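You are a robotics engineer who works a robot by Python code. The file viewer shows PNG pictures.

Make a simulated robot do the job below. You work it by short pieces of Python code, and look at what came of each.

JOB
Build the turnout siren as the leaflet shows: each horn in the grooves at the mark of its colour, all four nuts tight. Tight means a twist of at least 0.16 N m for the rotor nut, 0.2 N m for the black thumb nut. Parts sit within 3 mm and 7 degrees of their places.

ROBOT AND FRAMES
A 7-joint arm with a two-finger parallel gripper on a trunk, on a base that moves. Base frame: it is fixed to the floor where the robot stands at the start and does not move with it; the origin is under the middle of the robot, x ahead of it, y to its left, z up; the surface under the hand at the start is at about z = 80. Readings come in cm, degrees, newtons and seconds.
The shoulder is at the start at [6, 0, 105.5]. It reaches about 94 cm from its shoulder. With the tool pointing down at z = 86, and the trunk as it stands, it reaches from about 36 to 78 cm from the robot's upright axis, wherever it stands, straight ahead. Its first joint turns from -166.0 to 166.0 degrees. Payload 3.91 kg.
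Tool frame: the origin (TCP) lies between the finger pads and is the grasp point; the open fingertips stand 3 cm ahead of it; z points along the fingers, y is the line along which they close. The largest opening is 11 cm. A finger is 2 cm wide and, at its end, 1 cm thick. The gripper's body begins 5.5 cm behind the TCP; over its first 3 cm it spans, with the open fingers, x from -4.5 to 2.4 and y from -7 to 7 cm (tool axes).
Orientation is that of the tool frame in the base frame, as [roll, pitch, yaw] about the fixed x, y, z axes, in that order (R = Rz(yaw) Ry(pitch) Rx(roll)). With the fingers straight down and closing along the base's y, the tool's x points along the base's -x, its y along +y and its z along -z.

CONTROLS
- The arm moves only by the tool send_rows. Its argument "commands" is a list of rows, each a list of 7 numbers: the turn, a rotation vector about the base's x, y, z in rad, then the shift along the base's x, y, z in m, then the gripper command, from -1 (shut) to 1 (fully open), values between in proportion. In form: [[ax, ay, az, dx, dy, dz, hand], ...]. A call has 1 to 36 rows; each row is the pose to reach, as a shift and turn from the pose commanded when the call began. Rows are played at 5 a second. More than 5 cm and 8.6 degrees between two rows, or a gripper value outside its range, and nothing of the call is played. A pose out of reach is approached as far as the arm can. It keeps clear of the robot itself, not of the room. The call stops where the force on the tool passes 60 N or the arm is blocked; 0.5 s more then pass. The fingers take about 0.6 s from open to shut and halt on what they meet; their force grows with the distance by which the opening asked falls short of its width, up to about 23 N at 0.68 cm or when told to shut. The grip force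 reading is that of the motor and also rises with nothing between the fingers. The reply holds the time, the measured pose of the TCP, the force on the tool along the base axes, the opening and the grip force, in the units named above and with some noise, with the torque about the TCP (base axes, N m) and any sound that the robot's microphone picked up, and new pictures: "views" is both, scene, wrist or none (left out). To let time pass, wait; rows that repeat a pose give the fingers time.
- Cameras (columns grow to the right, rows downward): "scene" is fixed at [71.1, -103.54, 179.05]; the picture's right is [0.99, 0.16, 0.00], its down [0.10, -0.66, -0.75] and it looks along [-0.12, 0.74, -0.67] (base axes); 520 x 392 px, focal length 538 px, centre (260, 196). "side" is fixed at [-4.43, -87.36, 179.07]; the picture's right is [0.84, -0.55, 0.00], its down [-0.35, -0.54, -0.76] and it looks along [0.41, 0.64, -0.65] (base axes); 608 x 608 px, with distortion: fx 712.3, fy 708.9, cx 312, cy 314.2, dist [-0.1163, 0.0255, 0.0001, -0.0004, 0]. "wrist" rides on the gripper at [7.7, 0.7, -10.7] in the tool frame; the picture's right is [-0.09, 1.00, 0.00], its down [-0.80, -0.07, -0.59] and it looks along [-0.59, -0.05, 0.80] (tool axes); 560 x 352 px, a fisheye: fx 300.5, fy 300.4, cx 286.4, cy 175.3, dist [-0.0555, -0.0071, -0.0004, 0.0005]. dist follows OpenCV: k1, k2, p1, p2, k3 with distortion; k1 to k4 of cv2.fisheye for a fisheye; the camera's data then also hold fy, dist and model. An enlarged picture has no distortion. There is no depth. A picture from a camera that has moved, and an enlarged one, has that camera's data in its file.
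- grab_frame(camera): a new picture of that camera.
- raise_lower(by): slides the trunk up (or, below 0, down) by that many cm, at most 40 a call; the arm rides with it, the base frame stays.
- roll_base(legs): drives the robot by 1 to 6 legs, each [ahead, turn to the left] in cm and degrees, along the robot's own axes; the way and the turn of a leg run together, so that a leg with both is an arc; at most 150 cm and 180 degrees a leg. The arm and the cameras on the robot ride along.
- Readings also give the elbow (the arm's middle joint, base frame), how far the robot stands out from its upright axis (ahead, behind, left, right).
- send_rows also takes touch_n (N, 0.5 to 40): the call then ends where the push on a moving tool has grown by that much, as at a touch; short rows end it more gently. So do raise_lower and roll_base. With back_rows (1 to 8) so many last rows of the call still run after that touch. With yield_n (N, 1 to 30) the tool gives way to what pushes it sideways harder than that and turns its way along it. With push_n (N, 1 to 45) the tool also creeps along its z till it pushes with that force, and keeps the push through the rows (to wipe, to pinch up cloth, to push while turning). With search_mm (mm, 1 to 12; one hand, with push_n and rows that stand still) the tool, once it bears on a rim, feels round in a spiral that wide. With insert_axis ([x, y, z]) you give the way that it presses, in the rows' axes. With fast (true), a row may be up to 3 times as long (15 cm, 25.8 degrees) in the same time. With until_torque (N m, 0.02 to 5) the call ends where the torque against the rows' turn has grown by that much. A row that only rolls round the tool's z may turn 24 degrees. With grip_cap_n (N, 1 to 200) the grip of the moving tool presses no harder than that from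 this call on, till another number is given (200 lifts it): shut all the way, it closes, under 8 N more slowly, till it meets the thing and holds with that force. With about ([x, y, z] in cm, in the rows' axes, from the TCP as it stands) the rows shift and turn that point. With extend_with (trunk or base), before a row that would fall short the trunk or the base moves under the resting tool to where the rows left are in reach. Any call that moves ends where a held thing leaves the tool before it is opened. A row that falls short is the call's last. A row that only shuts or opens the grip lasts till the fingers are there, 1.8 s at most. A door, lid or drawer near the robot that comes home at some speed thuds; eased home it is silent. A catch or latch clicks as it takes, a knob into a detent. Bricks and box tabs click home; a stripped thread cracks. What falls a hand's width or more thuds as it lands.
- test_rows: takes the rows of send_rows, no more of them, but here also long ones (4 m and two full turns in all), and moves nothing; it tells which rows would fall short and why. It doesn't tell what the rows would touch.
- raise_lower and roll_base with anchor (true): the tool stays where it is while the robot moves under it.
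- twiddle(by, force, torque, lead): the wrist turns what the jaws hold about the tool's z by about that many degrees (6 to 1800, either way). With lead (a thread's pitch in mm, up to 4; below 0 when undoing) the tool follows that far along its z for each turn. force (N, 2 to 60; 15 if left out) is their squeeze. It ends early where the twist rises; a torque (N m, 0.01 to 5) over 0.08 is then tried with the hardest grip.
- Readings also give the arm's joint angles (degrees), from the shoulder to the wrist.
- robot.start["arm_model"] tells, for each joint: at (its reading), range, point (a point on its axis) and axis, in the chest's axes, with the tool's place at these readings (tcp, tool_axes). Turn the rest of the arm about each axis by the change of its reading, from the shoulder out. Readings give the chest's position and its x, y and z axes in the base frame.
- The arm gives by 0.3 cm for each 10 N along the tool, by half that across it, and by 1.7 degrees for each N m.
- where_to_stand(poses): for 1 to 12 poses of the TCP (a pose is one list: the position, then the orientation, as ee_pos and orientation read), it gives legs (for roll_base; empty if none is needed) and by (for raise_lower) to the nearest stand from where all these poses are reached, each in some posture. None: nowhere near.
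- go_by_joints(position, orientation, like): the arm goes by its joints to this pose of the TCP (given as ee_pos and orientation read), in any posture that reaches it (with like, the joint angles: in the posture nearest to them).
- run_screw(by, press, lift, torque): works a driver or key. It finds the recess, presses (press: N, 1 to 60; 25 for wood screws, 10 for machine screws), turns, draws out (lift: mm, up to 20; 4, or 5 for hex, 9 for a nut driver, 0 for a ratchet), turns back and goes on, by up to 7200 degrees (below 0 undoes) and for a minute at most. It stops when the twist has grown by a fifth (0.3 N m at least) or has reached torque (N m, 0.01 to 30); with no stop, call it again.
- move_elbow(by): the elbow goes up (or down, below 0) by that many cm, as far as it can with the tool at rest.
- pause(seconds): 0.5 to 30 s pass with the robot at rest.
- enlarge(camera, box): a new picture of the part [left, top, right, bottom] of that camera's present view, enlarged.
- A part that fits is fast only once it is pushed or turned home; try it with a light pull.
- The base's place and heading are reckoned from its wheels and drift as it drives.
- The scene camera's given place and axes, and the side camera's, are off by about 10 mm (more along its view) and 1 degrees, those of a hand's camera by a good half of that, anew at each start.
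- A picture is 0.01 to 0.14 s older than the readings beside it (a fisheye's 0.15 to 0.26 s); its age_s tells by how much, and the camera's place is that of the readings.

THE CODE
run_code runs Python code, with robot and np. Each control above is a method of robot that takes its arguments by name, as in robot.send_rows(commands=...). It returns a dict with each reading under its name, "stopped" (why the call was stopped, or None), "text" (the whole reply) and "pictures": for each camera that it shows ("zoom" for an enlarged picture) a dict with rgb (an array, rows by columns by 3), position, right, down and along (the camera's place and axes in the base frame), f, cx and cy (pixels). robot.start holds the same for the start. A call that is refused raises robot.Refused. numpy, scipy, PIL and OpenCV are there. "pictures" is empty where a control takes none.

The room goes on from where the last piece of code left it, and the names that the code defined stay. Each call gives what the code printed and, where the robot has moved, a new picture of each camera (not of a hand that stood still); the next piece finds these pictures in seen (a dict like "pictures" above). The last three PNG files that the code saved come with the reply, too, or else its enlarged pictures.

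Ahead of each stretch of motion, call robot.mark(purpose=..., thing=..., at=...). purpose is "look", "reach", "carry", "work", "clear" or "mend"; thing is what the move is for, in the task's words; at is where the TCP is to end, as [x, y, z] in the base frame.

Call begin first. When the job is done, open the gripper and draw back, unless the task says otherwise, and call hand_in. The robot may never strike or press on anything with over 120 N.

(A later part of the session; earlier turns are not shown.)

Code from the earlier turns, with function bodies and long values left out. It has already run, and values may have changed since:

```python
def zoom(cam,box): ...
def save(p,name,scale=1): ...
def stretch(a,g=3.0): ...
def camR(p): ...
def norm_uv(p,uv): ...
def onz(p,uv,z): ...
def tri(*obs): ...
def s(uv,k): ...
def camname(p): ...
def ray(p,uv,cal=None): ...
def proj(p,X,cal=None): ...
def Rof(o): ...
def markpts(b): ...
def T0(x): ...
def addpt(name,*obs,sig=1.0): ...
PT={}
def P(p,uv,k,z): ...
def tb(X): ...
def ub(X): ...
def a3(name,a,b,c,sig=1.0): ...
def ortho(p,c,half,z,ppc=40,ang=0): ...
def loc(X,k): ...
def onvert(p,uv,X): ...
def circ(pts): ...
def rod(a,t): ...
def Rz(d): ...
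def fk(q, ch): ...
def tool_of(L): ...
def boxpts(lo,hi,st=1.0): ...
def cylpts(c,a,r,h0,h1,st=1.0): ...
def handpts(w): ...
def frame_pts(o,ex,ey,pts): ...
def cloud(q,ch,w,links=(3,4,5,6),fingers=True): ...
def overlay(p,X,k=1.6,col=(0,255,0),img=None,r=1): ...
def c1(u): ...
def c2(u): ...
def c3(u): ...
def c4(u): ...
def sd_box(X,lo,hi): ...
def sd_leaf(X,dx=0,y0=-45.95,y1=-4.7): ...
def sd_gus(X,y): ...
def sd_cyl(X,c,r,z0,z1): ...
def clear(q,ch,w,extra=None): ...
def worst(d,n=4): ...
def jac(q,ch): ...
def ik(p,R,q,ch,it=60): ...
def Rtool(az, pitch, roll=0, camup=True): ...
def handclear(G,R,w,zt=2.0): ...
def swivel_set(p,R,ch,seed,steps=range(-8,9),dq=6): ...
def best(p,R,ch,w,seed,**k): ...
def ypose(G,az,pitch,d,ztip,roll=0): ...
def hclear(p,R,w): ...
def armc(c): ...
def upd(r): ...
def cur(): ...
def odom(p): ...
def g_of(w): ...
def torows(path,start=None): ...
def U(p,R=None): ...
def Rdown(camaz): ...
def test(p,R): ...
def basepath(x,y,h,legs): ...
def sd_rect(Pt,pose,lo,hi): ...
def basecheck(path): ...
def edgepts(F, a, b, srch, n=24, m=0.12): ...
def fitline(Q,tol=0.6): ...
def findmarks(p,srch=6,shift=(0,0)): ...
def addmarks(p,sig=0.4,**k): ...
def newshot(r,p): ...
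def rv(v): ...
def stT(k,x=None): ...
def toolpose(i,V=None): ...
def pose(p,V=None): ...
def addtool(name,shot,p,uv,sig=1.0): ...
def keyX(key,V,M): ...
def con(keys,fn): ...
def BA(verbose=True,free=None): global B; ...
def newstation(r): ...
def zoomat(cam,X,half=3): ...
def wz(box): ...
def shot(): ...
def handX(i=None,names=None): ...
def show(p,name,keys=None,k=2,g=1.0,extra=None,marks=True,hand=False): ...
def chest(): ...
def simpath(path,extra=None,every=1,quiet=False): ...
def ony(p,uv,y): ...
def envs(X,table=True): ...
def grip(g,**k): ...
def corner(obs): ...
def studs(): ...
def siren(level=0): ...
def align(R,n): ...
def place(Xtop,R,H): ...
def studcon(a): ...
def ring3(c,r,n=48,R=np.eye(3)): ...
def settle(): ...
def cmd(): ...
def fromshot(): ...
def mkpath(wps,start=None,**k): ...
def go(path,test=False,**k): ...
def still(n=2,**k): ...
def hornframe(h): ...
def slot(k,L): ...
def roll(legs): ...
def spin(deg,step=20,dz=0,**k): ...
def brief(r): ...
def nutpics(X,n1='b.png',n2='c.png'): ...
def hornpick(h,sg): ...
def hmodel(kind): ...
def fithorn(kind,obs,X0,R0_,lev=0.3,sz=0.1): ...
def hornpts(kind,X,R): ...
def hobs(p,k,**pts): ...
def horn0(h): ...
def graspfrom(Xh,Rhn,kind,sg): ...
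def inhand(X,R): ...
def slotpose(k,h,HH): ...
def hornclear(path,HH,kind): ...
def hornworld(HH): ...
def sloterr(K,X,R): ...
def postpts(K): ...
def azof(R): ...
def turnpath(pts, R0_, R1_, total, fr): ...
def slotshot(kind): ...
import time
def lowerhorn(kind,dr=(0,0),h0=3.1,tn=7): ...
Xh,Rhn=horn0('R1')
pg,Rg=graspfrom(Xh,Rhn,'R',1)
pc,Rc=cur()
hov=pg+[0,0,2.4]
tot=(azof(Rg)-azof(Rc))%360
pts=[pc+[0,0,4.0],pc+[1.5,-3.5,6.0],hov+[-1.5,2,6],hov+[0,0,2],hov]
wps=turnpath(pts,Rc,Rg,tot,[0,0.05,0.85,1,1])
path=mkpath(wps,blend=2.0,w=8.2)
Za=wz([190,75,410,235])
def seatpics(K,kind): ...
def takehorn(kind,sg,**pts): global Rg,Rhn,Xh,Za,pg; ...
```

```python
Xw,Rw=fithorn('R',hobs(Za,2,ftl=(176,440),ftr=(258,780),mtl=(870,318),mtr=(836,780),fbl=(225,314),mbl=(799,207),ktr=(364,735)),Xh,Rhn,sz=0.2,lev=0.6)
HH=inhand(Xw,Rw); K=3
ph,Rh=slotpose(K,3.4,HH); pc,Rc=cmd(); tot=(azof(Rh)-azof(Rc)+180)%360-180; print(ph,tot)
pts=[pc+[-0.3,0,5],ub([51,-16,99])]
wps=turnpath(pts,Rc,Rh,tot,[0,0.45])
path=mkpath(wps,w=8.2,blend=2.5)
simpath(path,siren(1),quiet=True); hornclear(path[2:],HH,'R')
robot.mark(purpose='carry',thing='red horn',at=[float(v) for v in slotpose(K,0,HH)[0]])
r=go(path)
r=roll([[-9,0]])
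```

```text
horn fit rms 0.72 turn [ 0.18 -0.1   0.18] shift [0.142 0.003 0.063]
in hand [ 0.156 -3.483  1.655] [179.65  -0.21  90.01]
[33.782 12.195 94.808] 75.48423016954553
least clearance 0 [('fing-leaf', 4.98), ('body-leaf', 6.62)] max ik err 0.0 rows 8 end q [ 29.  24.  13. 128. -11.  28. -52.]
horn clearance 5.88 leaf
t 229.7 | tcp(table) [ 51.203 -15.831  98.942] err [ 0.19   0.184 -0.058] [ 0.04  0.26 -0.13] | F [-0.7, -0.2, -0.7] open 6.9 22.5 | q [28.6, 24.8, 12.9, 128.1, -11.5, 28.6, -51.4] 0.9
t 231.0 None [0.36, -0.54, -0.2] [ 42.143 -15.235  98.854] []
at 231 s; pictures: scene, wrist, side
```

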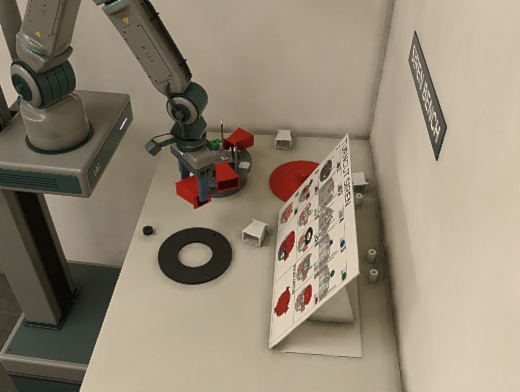

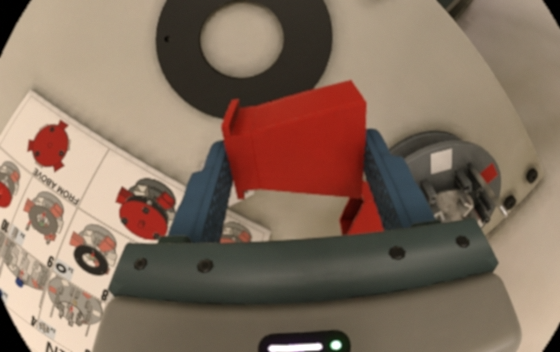

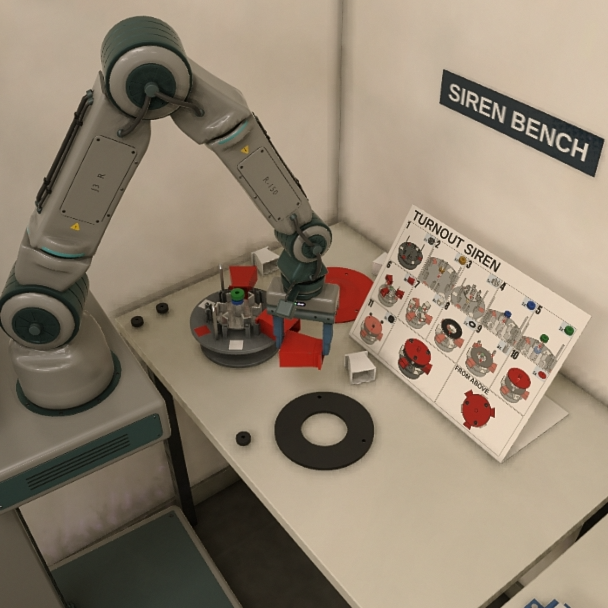

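```python
time.sleep(0.3); shot()
Zm=wz([380,110,560,250]); addmarks(Zm,srch=12); BA(True); show(Zm,'a.png',keys=['stA','stB','stC'],k=2)
Zr3=wz([140,0,350,130]); show(Zr3,'b.png',keys=[k for k in PT if k in('h1','h2')],k=2,g=2.5,marks=False)
```

```text
5 corners; mean [ 1.402 -2.348] sd [0.316 0.38 ]
rms 0.39
B [42.827 11.547 86.195 -3.062  6.796  9.404  1.304] [0.075 0.076 0.045 0.093 0.008 0.011 0.002]
('cam', 'wrist') [0.742 0.009 0.161] [-0.59 -0.3  -0.72] +- [0.04 0.04 0.04] [0.01 0.02 0.03]
('cam', 'side') [ 0.073 -0.095 -0.029] [ 0.462 -0.485  0.092] +- [0.03 0.07 0.06] [0.18 0.08 0.16]
('cam', 'scene') [-0.125  0.856 -0.064] [ 0.133 -0.052  0.873] +- [0.03 0.07 0.07] [0.2  0.09 0.16]
('st', 1) [0.005 0.002 0.97 ] [ 0.369 -0.056 -0.008] +- [0.03 0.03 0.11] [0.11 0.13 0.03]
('st', 2) [ 0.009 -0.004  0.359] [-0.197 -0.502  0.008] +- [0.03 0.03 0.09] [0.09 0.12 0.03]
('st', 3) [-0.006  0.009  0.504] [-0.237 -0.493 -0.01 ] +- [0.03 0.03 0.1 ] [0.1  0.12 0.03]
('shot', 40) [-0.019  0.016  0.003] [-0.    -0.001 -0.044] +- [0.11 0.12 0.12] [0.1  0.1  0.08]
('st', 4) [-0.     0.004  0.577] [-0.069 -0.472 -0.004] +- [0.03 0.03 0.24] [0.14 0.21 0.03]
at 231 s; pictures: a.png, b.png
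```

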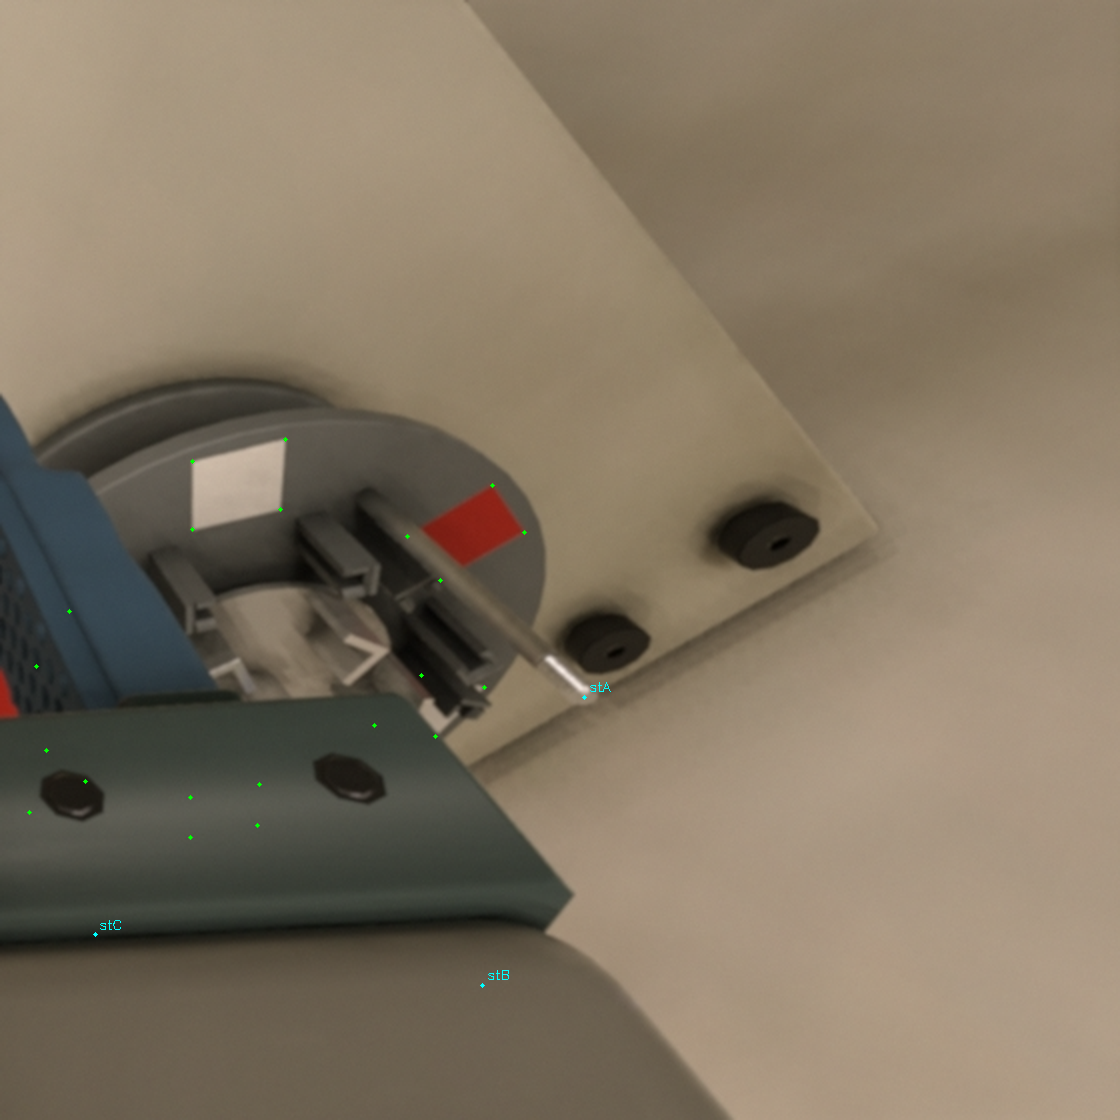

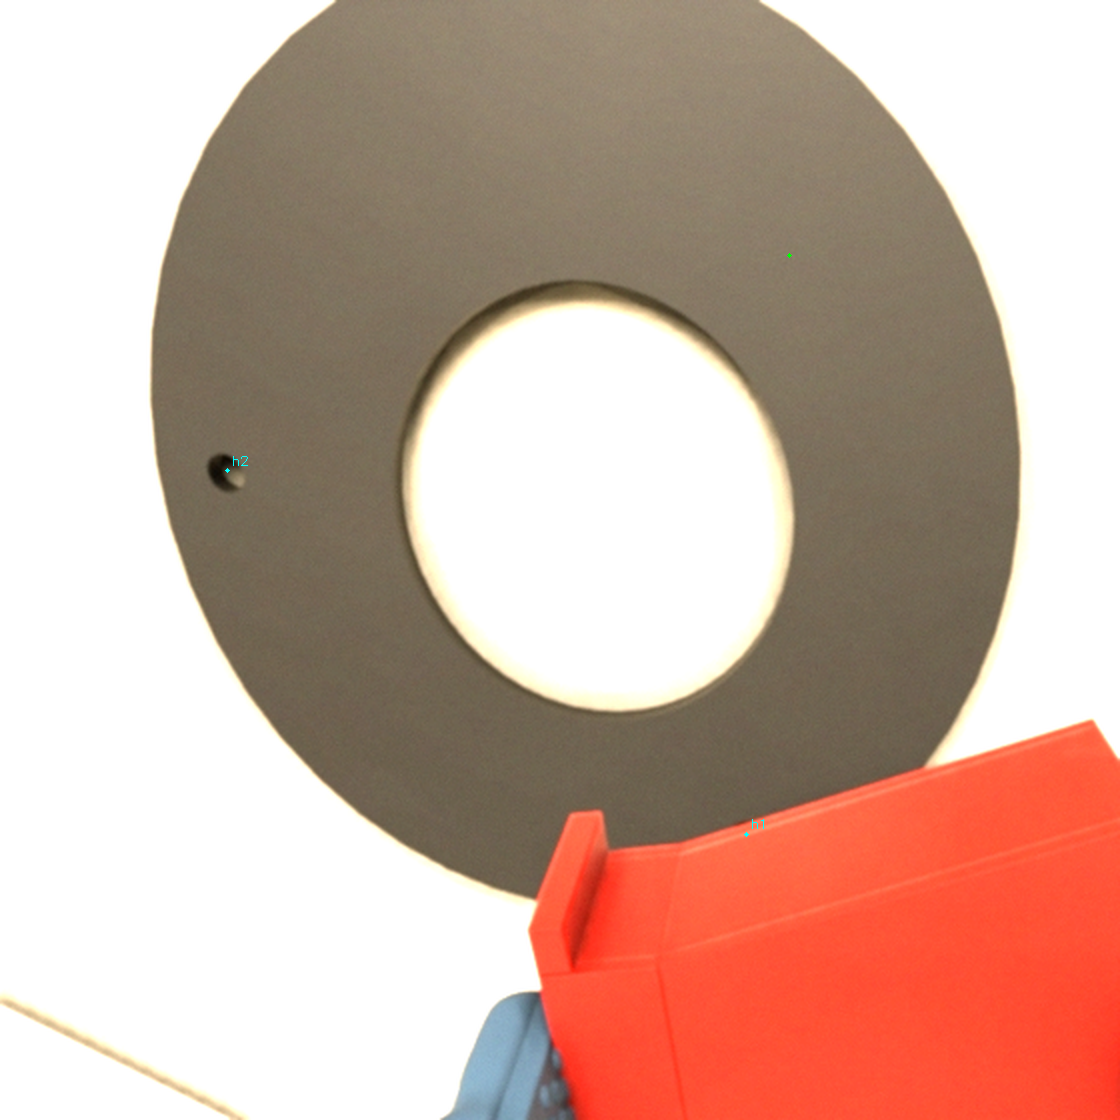

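```python
fromshot(); ph,Rh=slotpose(K,3.4,HH); pc,Rc=cmd(); tot=(azof(Rh)-azof(Rc)+180)%360-180; print(ph,tot)
pts=[np.array([37,2,102.2]),ph+[0,0,7],ph]
wps=turnpath(pts,Rc,Rh,tot,[0.7,1,1])
path=mkpath(wps,w=8.2,blend=2.5)
simpath(path,siren(1),every=2); hornclear(path,HH,'R')
print(robot.test_rows(commands=torows(path,cmd()))['text'])
```

```text
[33.782 12.196 94.812] 41.57386808518797
0 [ 42.1 -14.4  99. ] [ 28.  24.  13. 129. -12.  28. -52.] 0.0 [('fing-plate', 15.03), ('fing-posts', 16.01)]
2 [ 40.   -8.8 100.3] [ 25.  19.  18. 135. -13.  27. -54.] 0.0 [('fing-posts', 12.38), ('fing-plate', 12.73)]
4 [ 37.4  -1.7 102. ] [ 20.  13.  25. 141. -12.  28. -57.] 0.0 [('fing-studA', 6.83), ('fing-posts', 10.63)]
6 [ 35.5   5.8 102. ] [ 10.  13.  30. 143. -14.  28. -50.] 0.0 [('fing-studA', 4.15), ('fing-spindle', 8.4)]
8 [34.6  9.6 97.9] [ -2.  20.  25. 143. -25.  21. -37.] 0.0 [('fing-studA', 3.01), ('fing-posts', 6.02)]
10 [34.6  9.6 94.8] [ -8.  25.  18. 143. -32.  15. -30.] 0.0 [('fing-studA', 2.8), ('fing-posts', 3.05)]
least clearance 10 [('fing-studA', 2.8), ('fing-posts', 3.05)] max ik err 0.0 rows 11 end q [ -8.  25.  18. 143. -32.  15. -30.]
horn clearance 1.29 studA
every row is in reach
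at 231 s; pictures: scene, wrist, side
```

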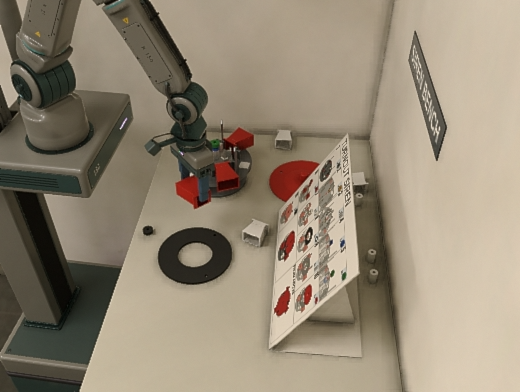

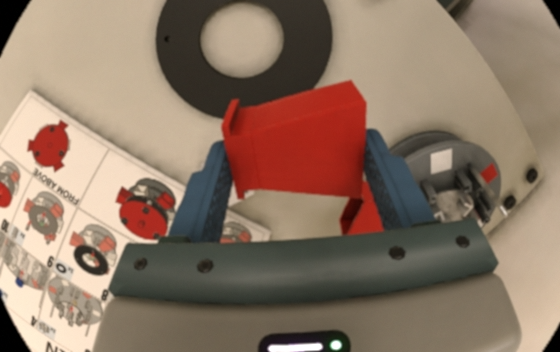

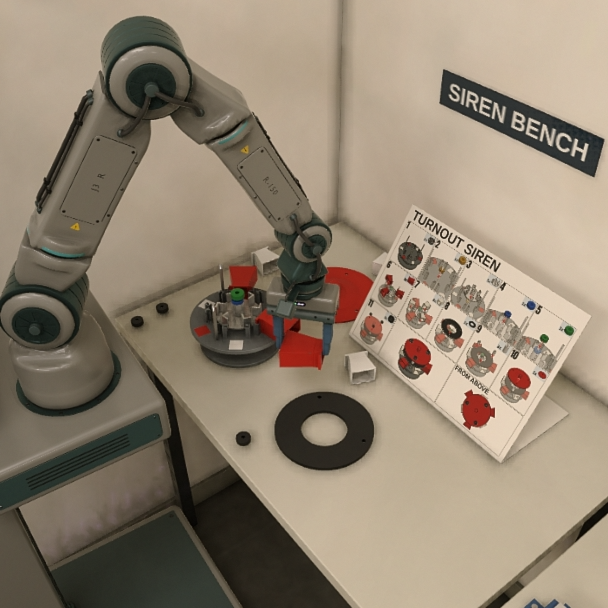

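```python
pts=[np.array([37,2,102.5]),ph+[0,0,7.6],ph]
wps=turnpath(pts,Rc,Rh,tot,[0.7,1,1])
path=mkpath(wps,w=8.2,v=3.6,blend=2.5); hornclear(path,HH,'R')
r=go(path); settle(); Zm,Zc,Zd=slotshot('R')
```

```text
horn clearance 1.29 studA
t 233.9 | tcp(table) [34.756  9.479 94.974] err [ 0.145 -0.079  0.162] [-0.15  0.   -0.47] | F [-0.3, 0.8, -0.3] open 6.9 23.4 | q [-8.6, 25.2, 17.7, 143.2, -31.1, 15.2, -31.1] 0.9
5 corners; mean [-4.657  0.909] sd [0.419 0.118]
flange foot: radial 0.018 lateral 0.152 height 3.382 turn [ 0.11  0.09 -0.3 ]
at 234 s; pictures: scene, wrist, side, a.png, b.png, c.png
```

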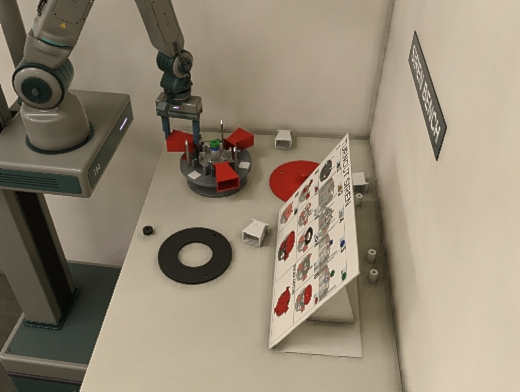

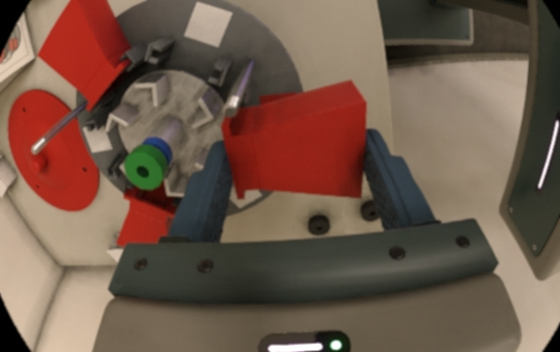

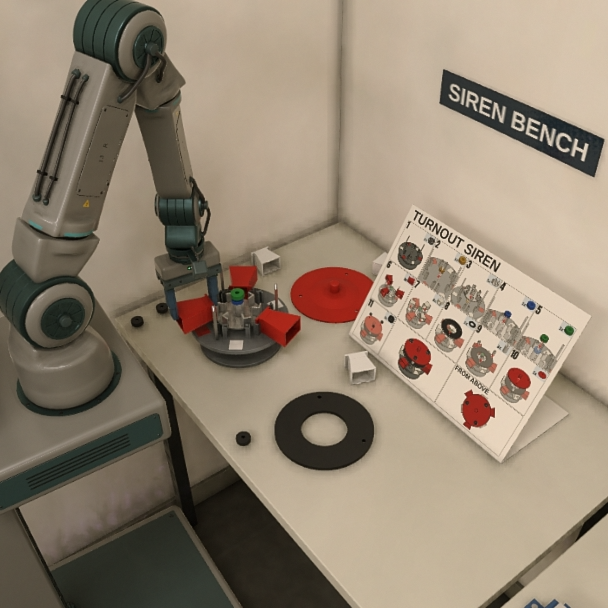

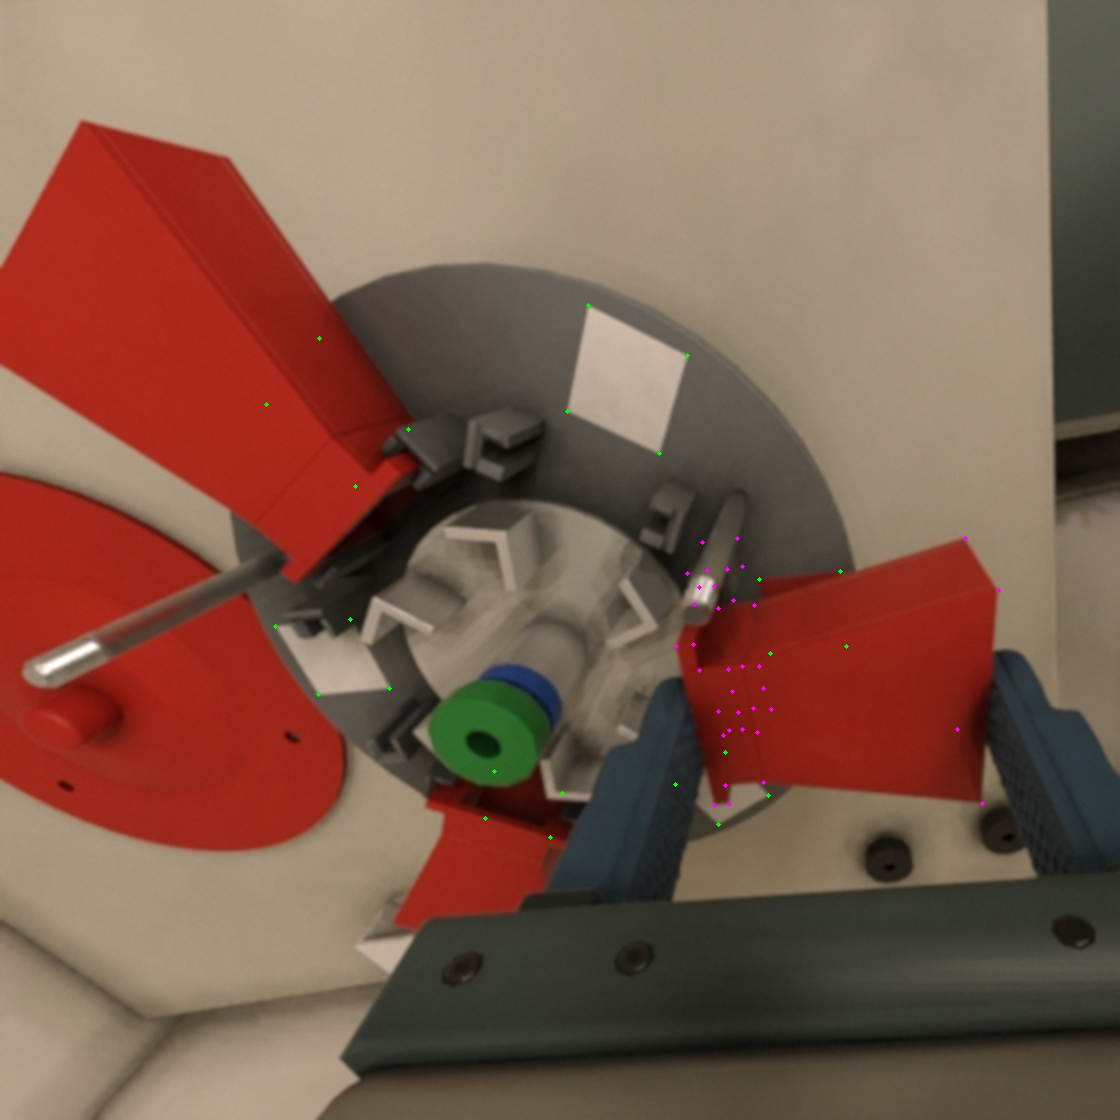

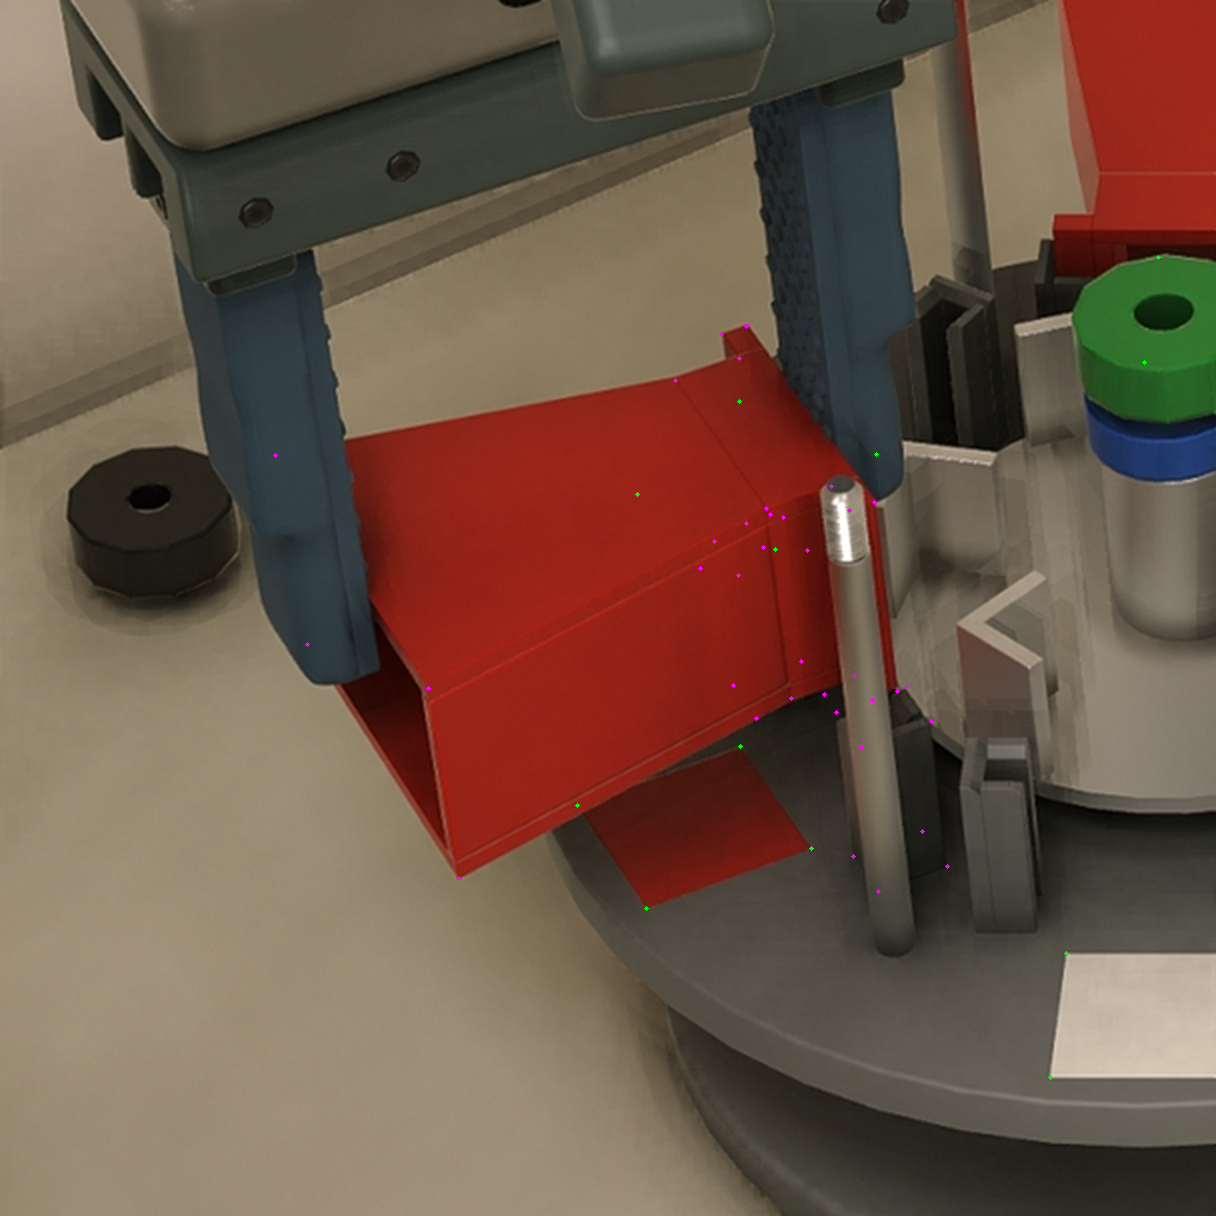

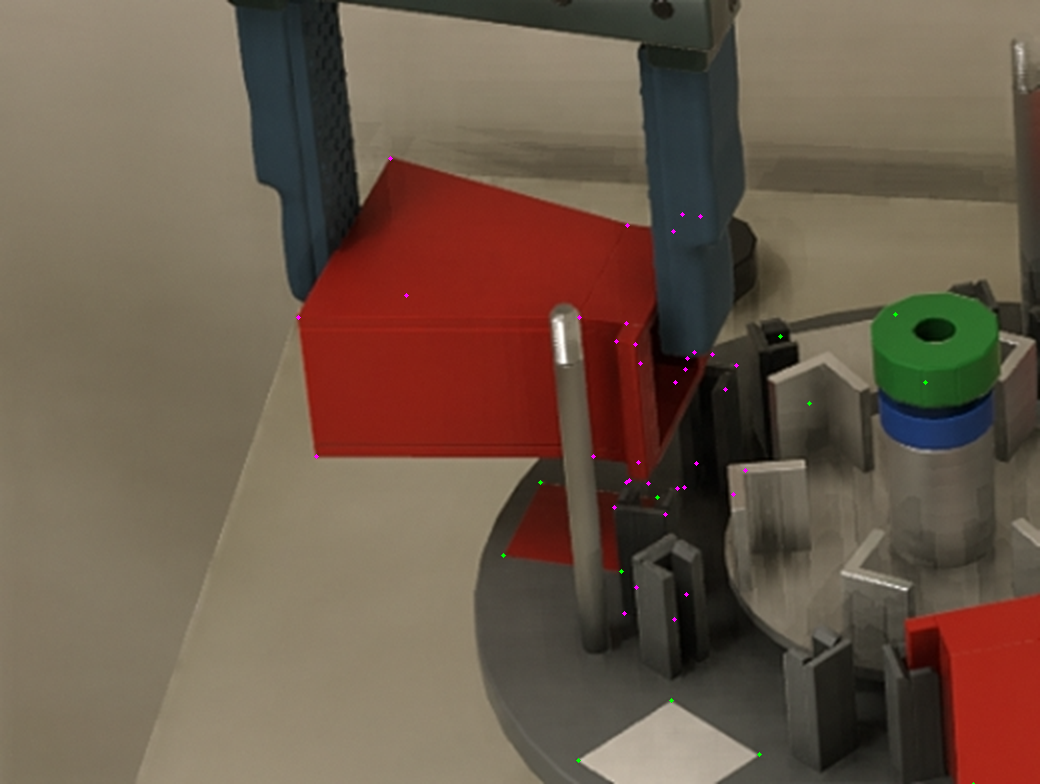

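```python
r=lowerhorn('R',dr=(0.01,0.02))
```

```text
t 236.5 | tcp(table) [34.79   9.747 91.518] err [0.167 0.21  0.3  ] [ 0.05 -0.01  0.46] | F [-0.8, 2.1, 6.6] open 6.9 22.8 | q [-16.9, 31.1, 8.9, 142.8, -35.8, 8.2, -26.6] 0.9
flange foot: radial -0.089 lateral -0.138 height 0.064 turn [-0.03  0.19  0.35]
at 237 s; pictures: scene, wrist, side, b.png, c.png
```

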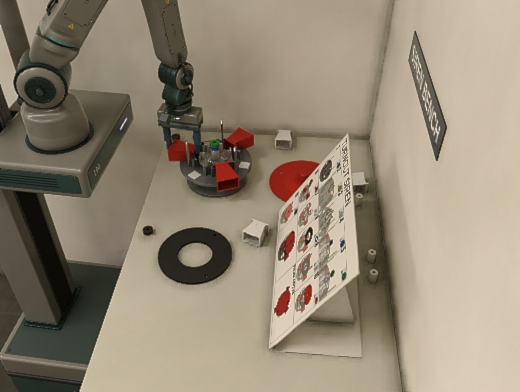

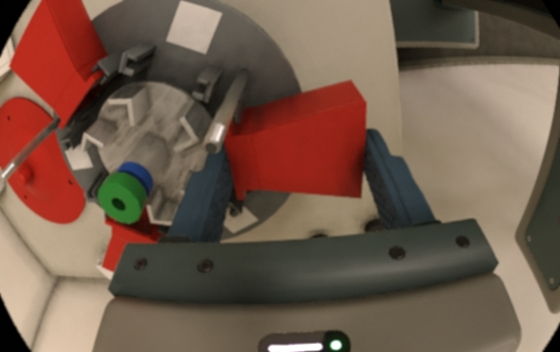

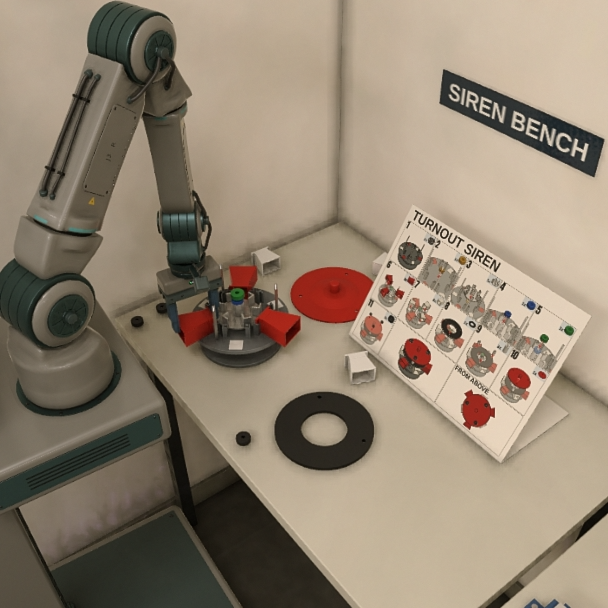

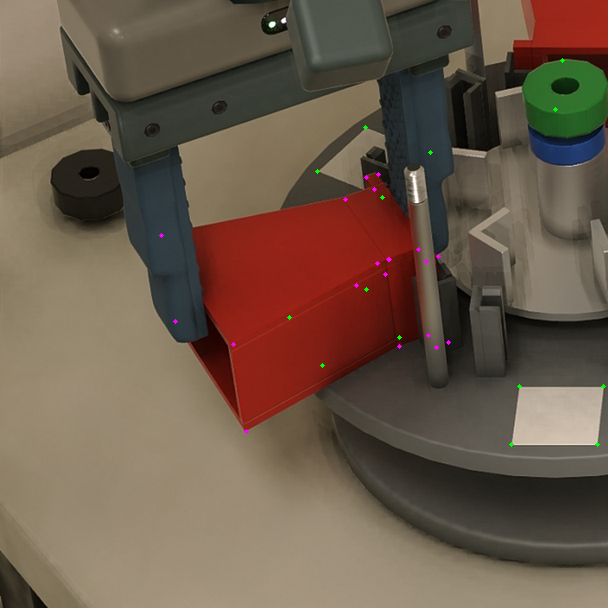

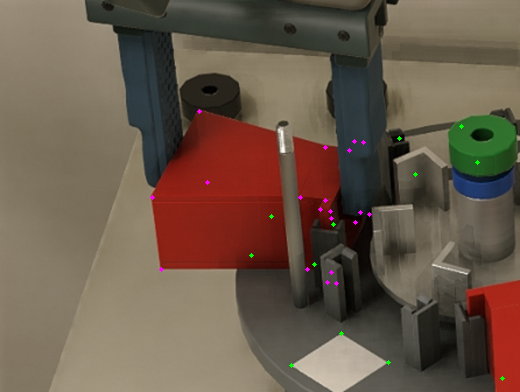

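```python
Xh,Rhn=horn0('W1'); pg,Rg=graspfrom(Xh,Rhn,'W',-1); print(tb(pg),azof(Rg))
pc,Rc=cur(); hov=pg+[0,0,2.4]; tot=(azof(Rg)-azof(Rc)+180)%360-180; print(tot)
pts=[pc+[0,0,8.7],np.array([43,2,100]),hov+[-1.5,1.5,5],hov+[0,0,2],hov]
wps=turnpath(pts,Rc,Rg,tot,[0,0.4,0.92,1,1]); wps[0]=(wps[0][0],wps[0][1],g_of(7.7)); wps[2]=(wps[2][0],wps[2][1],g_of(5.9))
path=mkpath(wps,start=(pc,Rc),g0=g_of(7.7),blend=2.0,w=8.2)
simpath(path,siren(1),every=2)
print(robot.test_rows(commands=torows(path,cmd()))['text'])
```

```text
[ 56.436 -14.111  85.35 ] 161.26173245991683
-106.13913211759746
0 [34.8  9.7 92.4] [-14.  30.  12. 143. -35.  10. -28.] 0.0 [('fing-posts', 0.43), ('fing-spindle', 2.27)]
2 [34.8  9.7 99.3] [  2.  18.  30. 142. -24.  24. -39.] 0.0 [('fing-studA', 3.49), ('fing-spindle', 4.38)]
4 [ 37.6   6.  100.1] [  8.  18.  27. 140. -19.  26. -37.] 0.0 [('fing-studA', 3.71), ('fing-spindle', 4.73)]
6 [ 40.7   1.8 100.1] [ 11.  20.  22. 135. -16.  27. -32.] 0.0 [('fing-studA', 2.29), ('fing-studC', 6.11)]
8 [44.  -2.2 99.4] [ 13.  23.  17. 130. -14.  29. -24.] 0.0 [('fing-studA', 5.62), ('fing-spindle', 6.01)]
10 [47.5 -5.5 97.3] [ 12.  29.  11. 123. -12.  28. -15.] 0.0 [('fing-studC', 4.96), ('fing-posts', 5.99)]
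12 [51.  -8.8 95.2] [ 11.  35.   7. 116.  -8.  29.  -6.] 0.0 [('fing-plate', 7.37), ('fing-studC', 7.52)]
14 [ 54.6 -12.   93. ] [ 11.  41.   3. 107.  -4.  31.   3.] 0.0 [('fing-leaf', 9.18), ('fing-gusL', 9.82)]
16 [ 56.4 -14.1  88.6] [ 11.  49.   0. 102.  -0.  29.   9.] 0.0 [('fing-leaf', 4.78), ('fing-gusL', 4.99)]
17 [ 56.4 -14.1  87.8] [ 11.  50.   0. 101.  -0.  29.   9.] 0.0 [('fing-leaf', 4.34), ('fing-gusL', 4.57)]
least clearance 0 [('fing-posts', 0.43), ('fing-spindle', 2.27)] max ik err 0.0 rows 18 end q [ 11.  50.   0. 101.  -0.  29.   9.]
every row is in reach
at 237 s; pictures: scene, wrist, side
```

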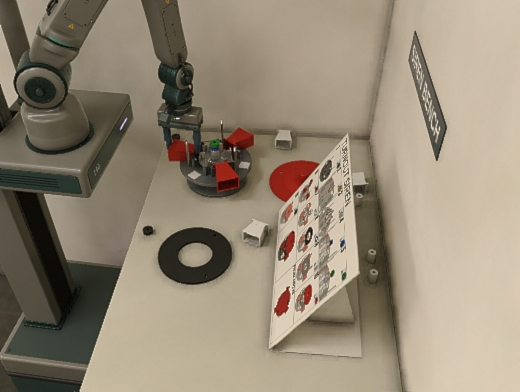

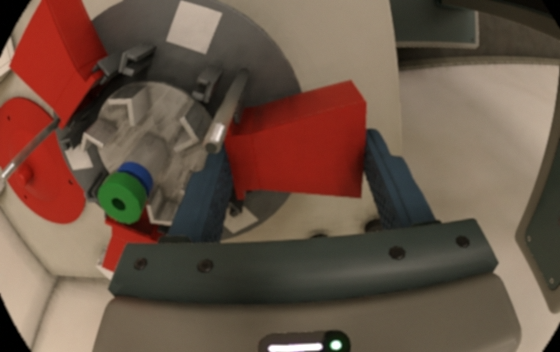

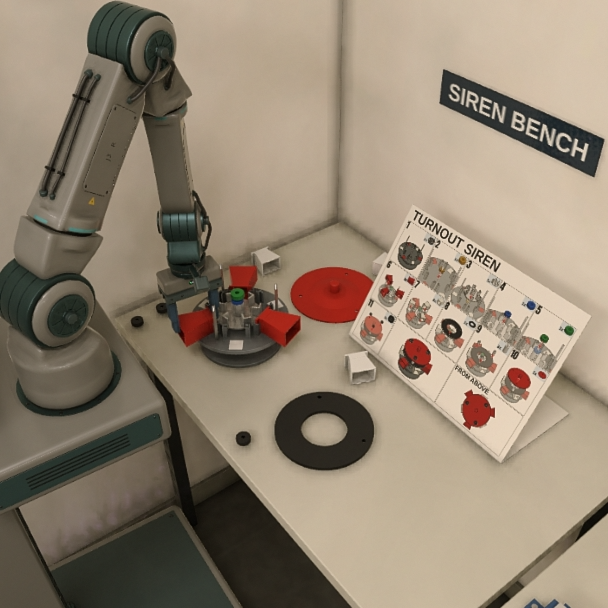

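```python
robot.mark(purpose='clear',thing='red horn',at=[float(v) for v in pc+[0,0,8.7]])
grip(g_of(7.7))
robot.mark(purpose='reach',thing='white horn',at=[float(v) for v in pg])
path=mkpath(wps,blend=2.0,w=8.2)
r=go(path); settle()
Za=wz([190,75,410,235]); show(Za,'a.png',keys=[],k=2,extra=hornpts('W',Xh,Rhn),marks=False)
seatpics(3,'R')
```

```text
t 237.5 None open 7.7 0.0 F [-0.2, -0.8, 1.2] [34.802  9.777 91.518] []
t 241.8 | tcp(table) [ 56.57  -13.918  87.705] err [ 0.118  0.203 -0.045] [ 0.19 -0.06  0.14] | F [0.5, 0.3, -0.2] open 5.89 0.0 | q [10.2, 50.0, -0.6, 101.3, 1.3, 28.8, 7.5] 0.9
at 242 s; pictures: scene, wrist, side, a.png, b.png, c.png
```

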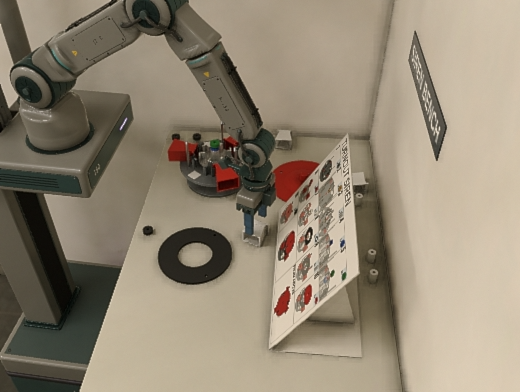

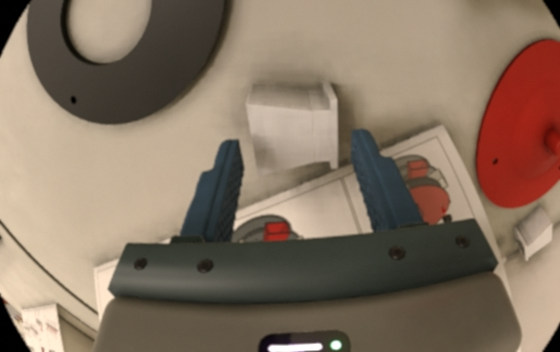

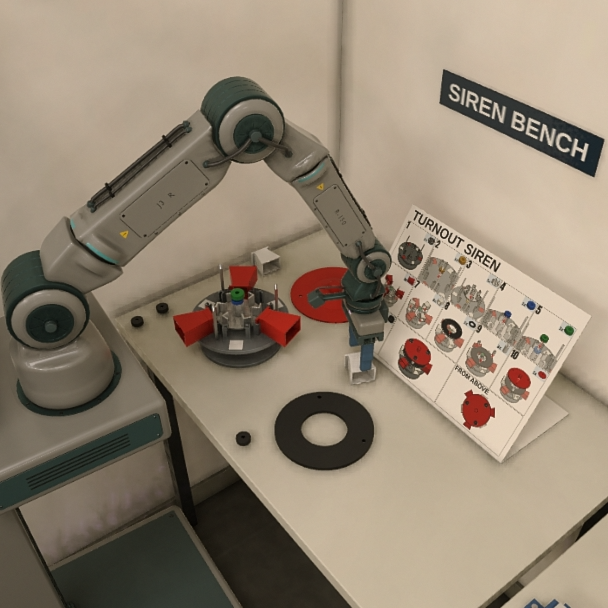

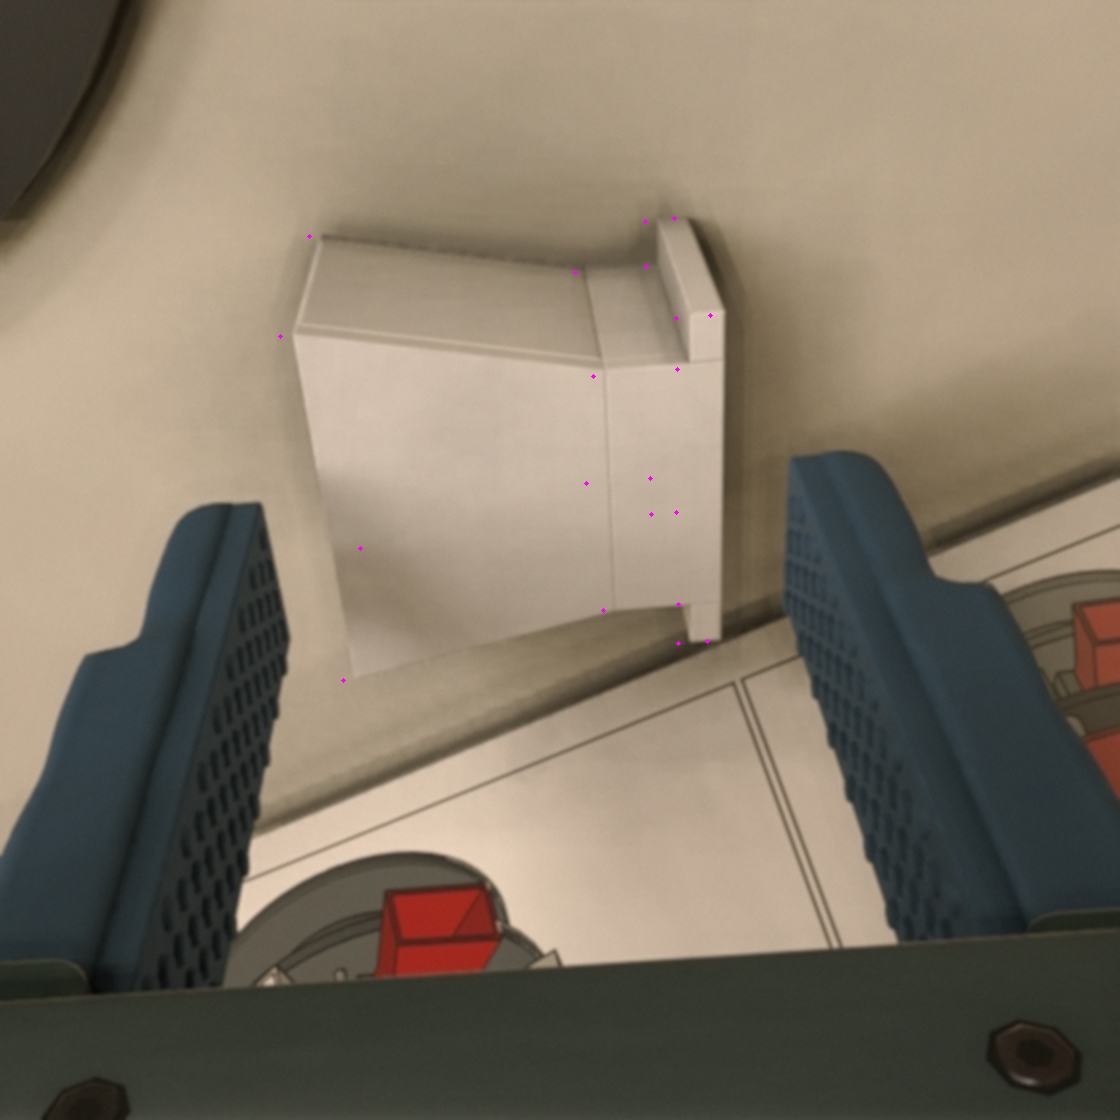

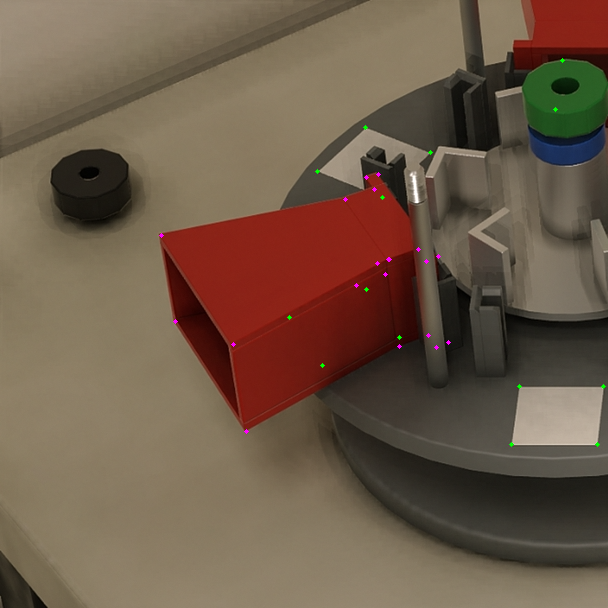

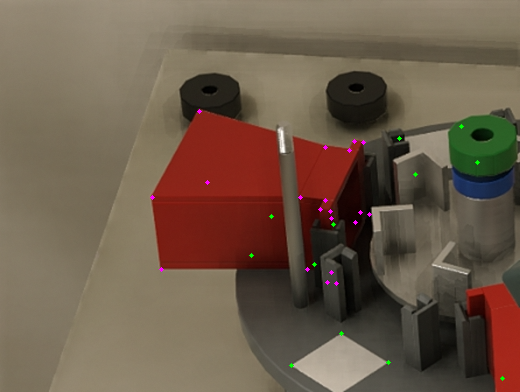

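```python
takehorn('W',-1,ftr=(725,310),ftl=(721,639),mtr=(294,335),mtl=(355,677),fbr=(687,218),mbr=(322,235),ktl=(613,610))
```

```text
horn fit rms 0.94 turn [ 0.05 -0.19  0.04] shift [ 0.047  0.159 -0.011]
[ 0.006 -0.038 -2.38 ]
t 244.0 | tcp(table) [ 56.46  -13.91   85.555] err [-0.041  0.043  0.221] [ 0.19 -0.06  0.1 ] | F [-0.2, -0.8, -0.2] open 5.89 0.0 | q [10.2, 52.7, -0.5, 100.5, 1.4, 26.7, 7.4] 0.9
t 245.0 None open 4.92 23.0 F [-1.2, -0.2, 0.5] [ 56.48  -13.912  85.535] []
at 245 s; pictures: scene, wrist, side, a.png
```

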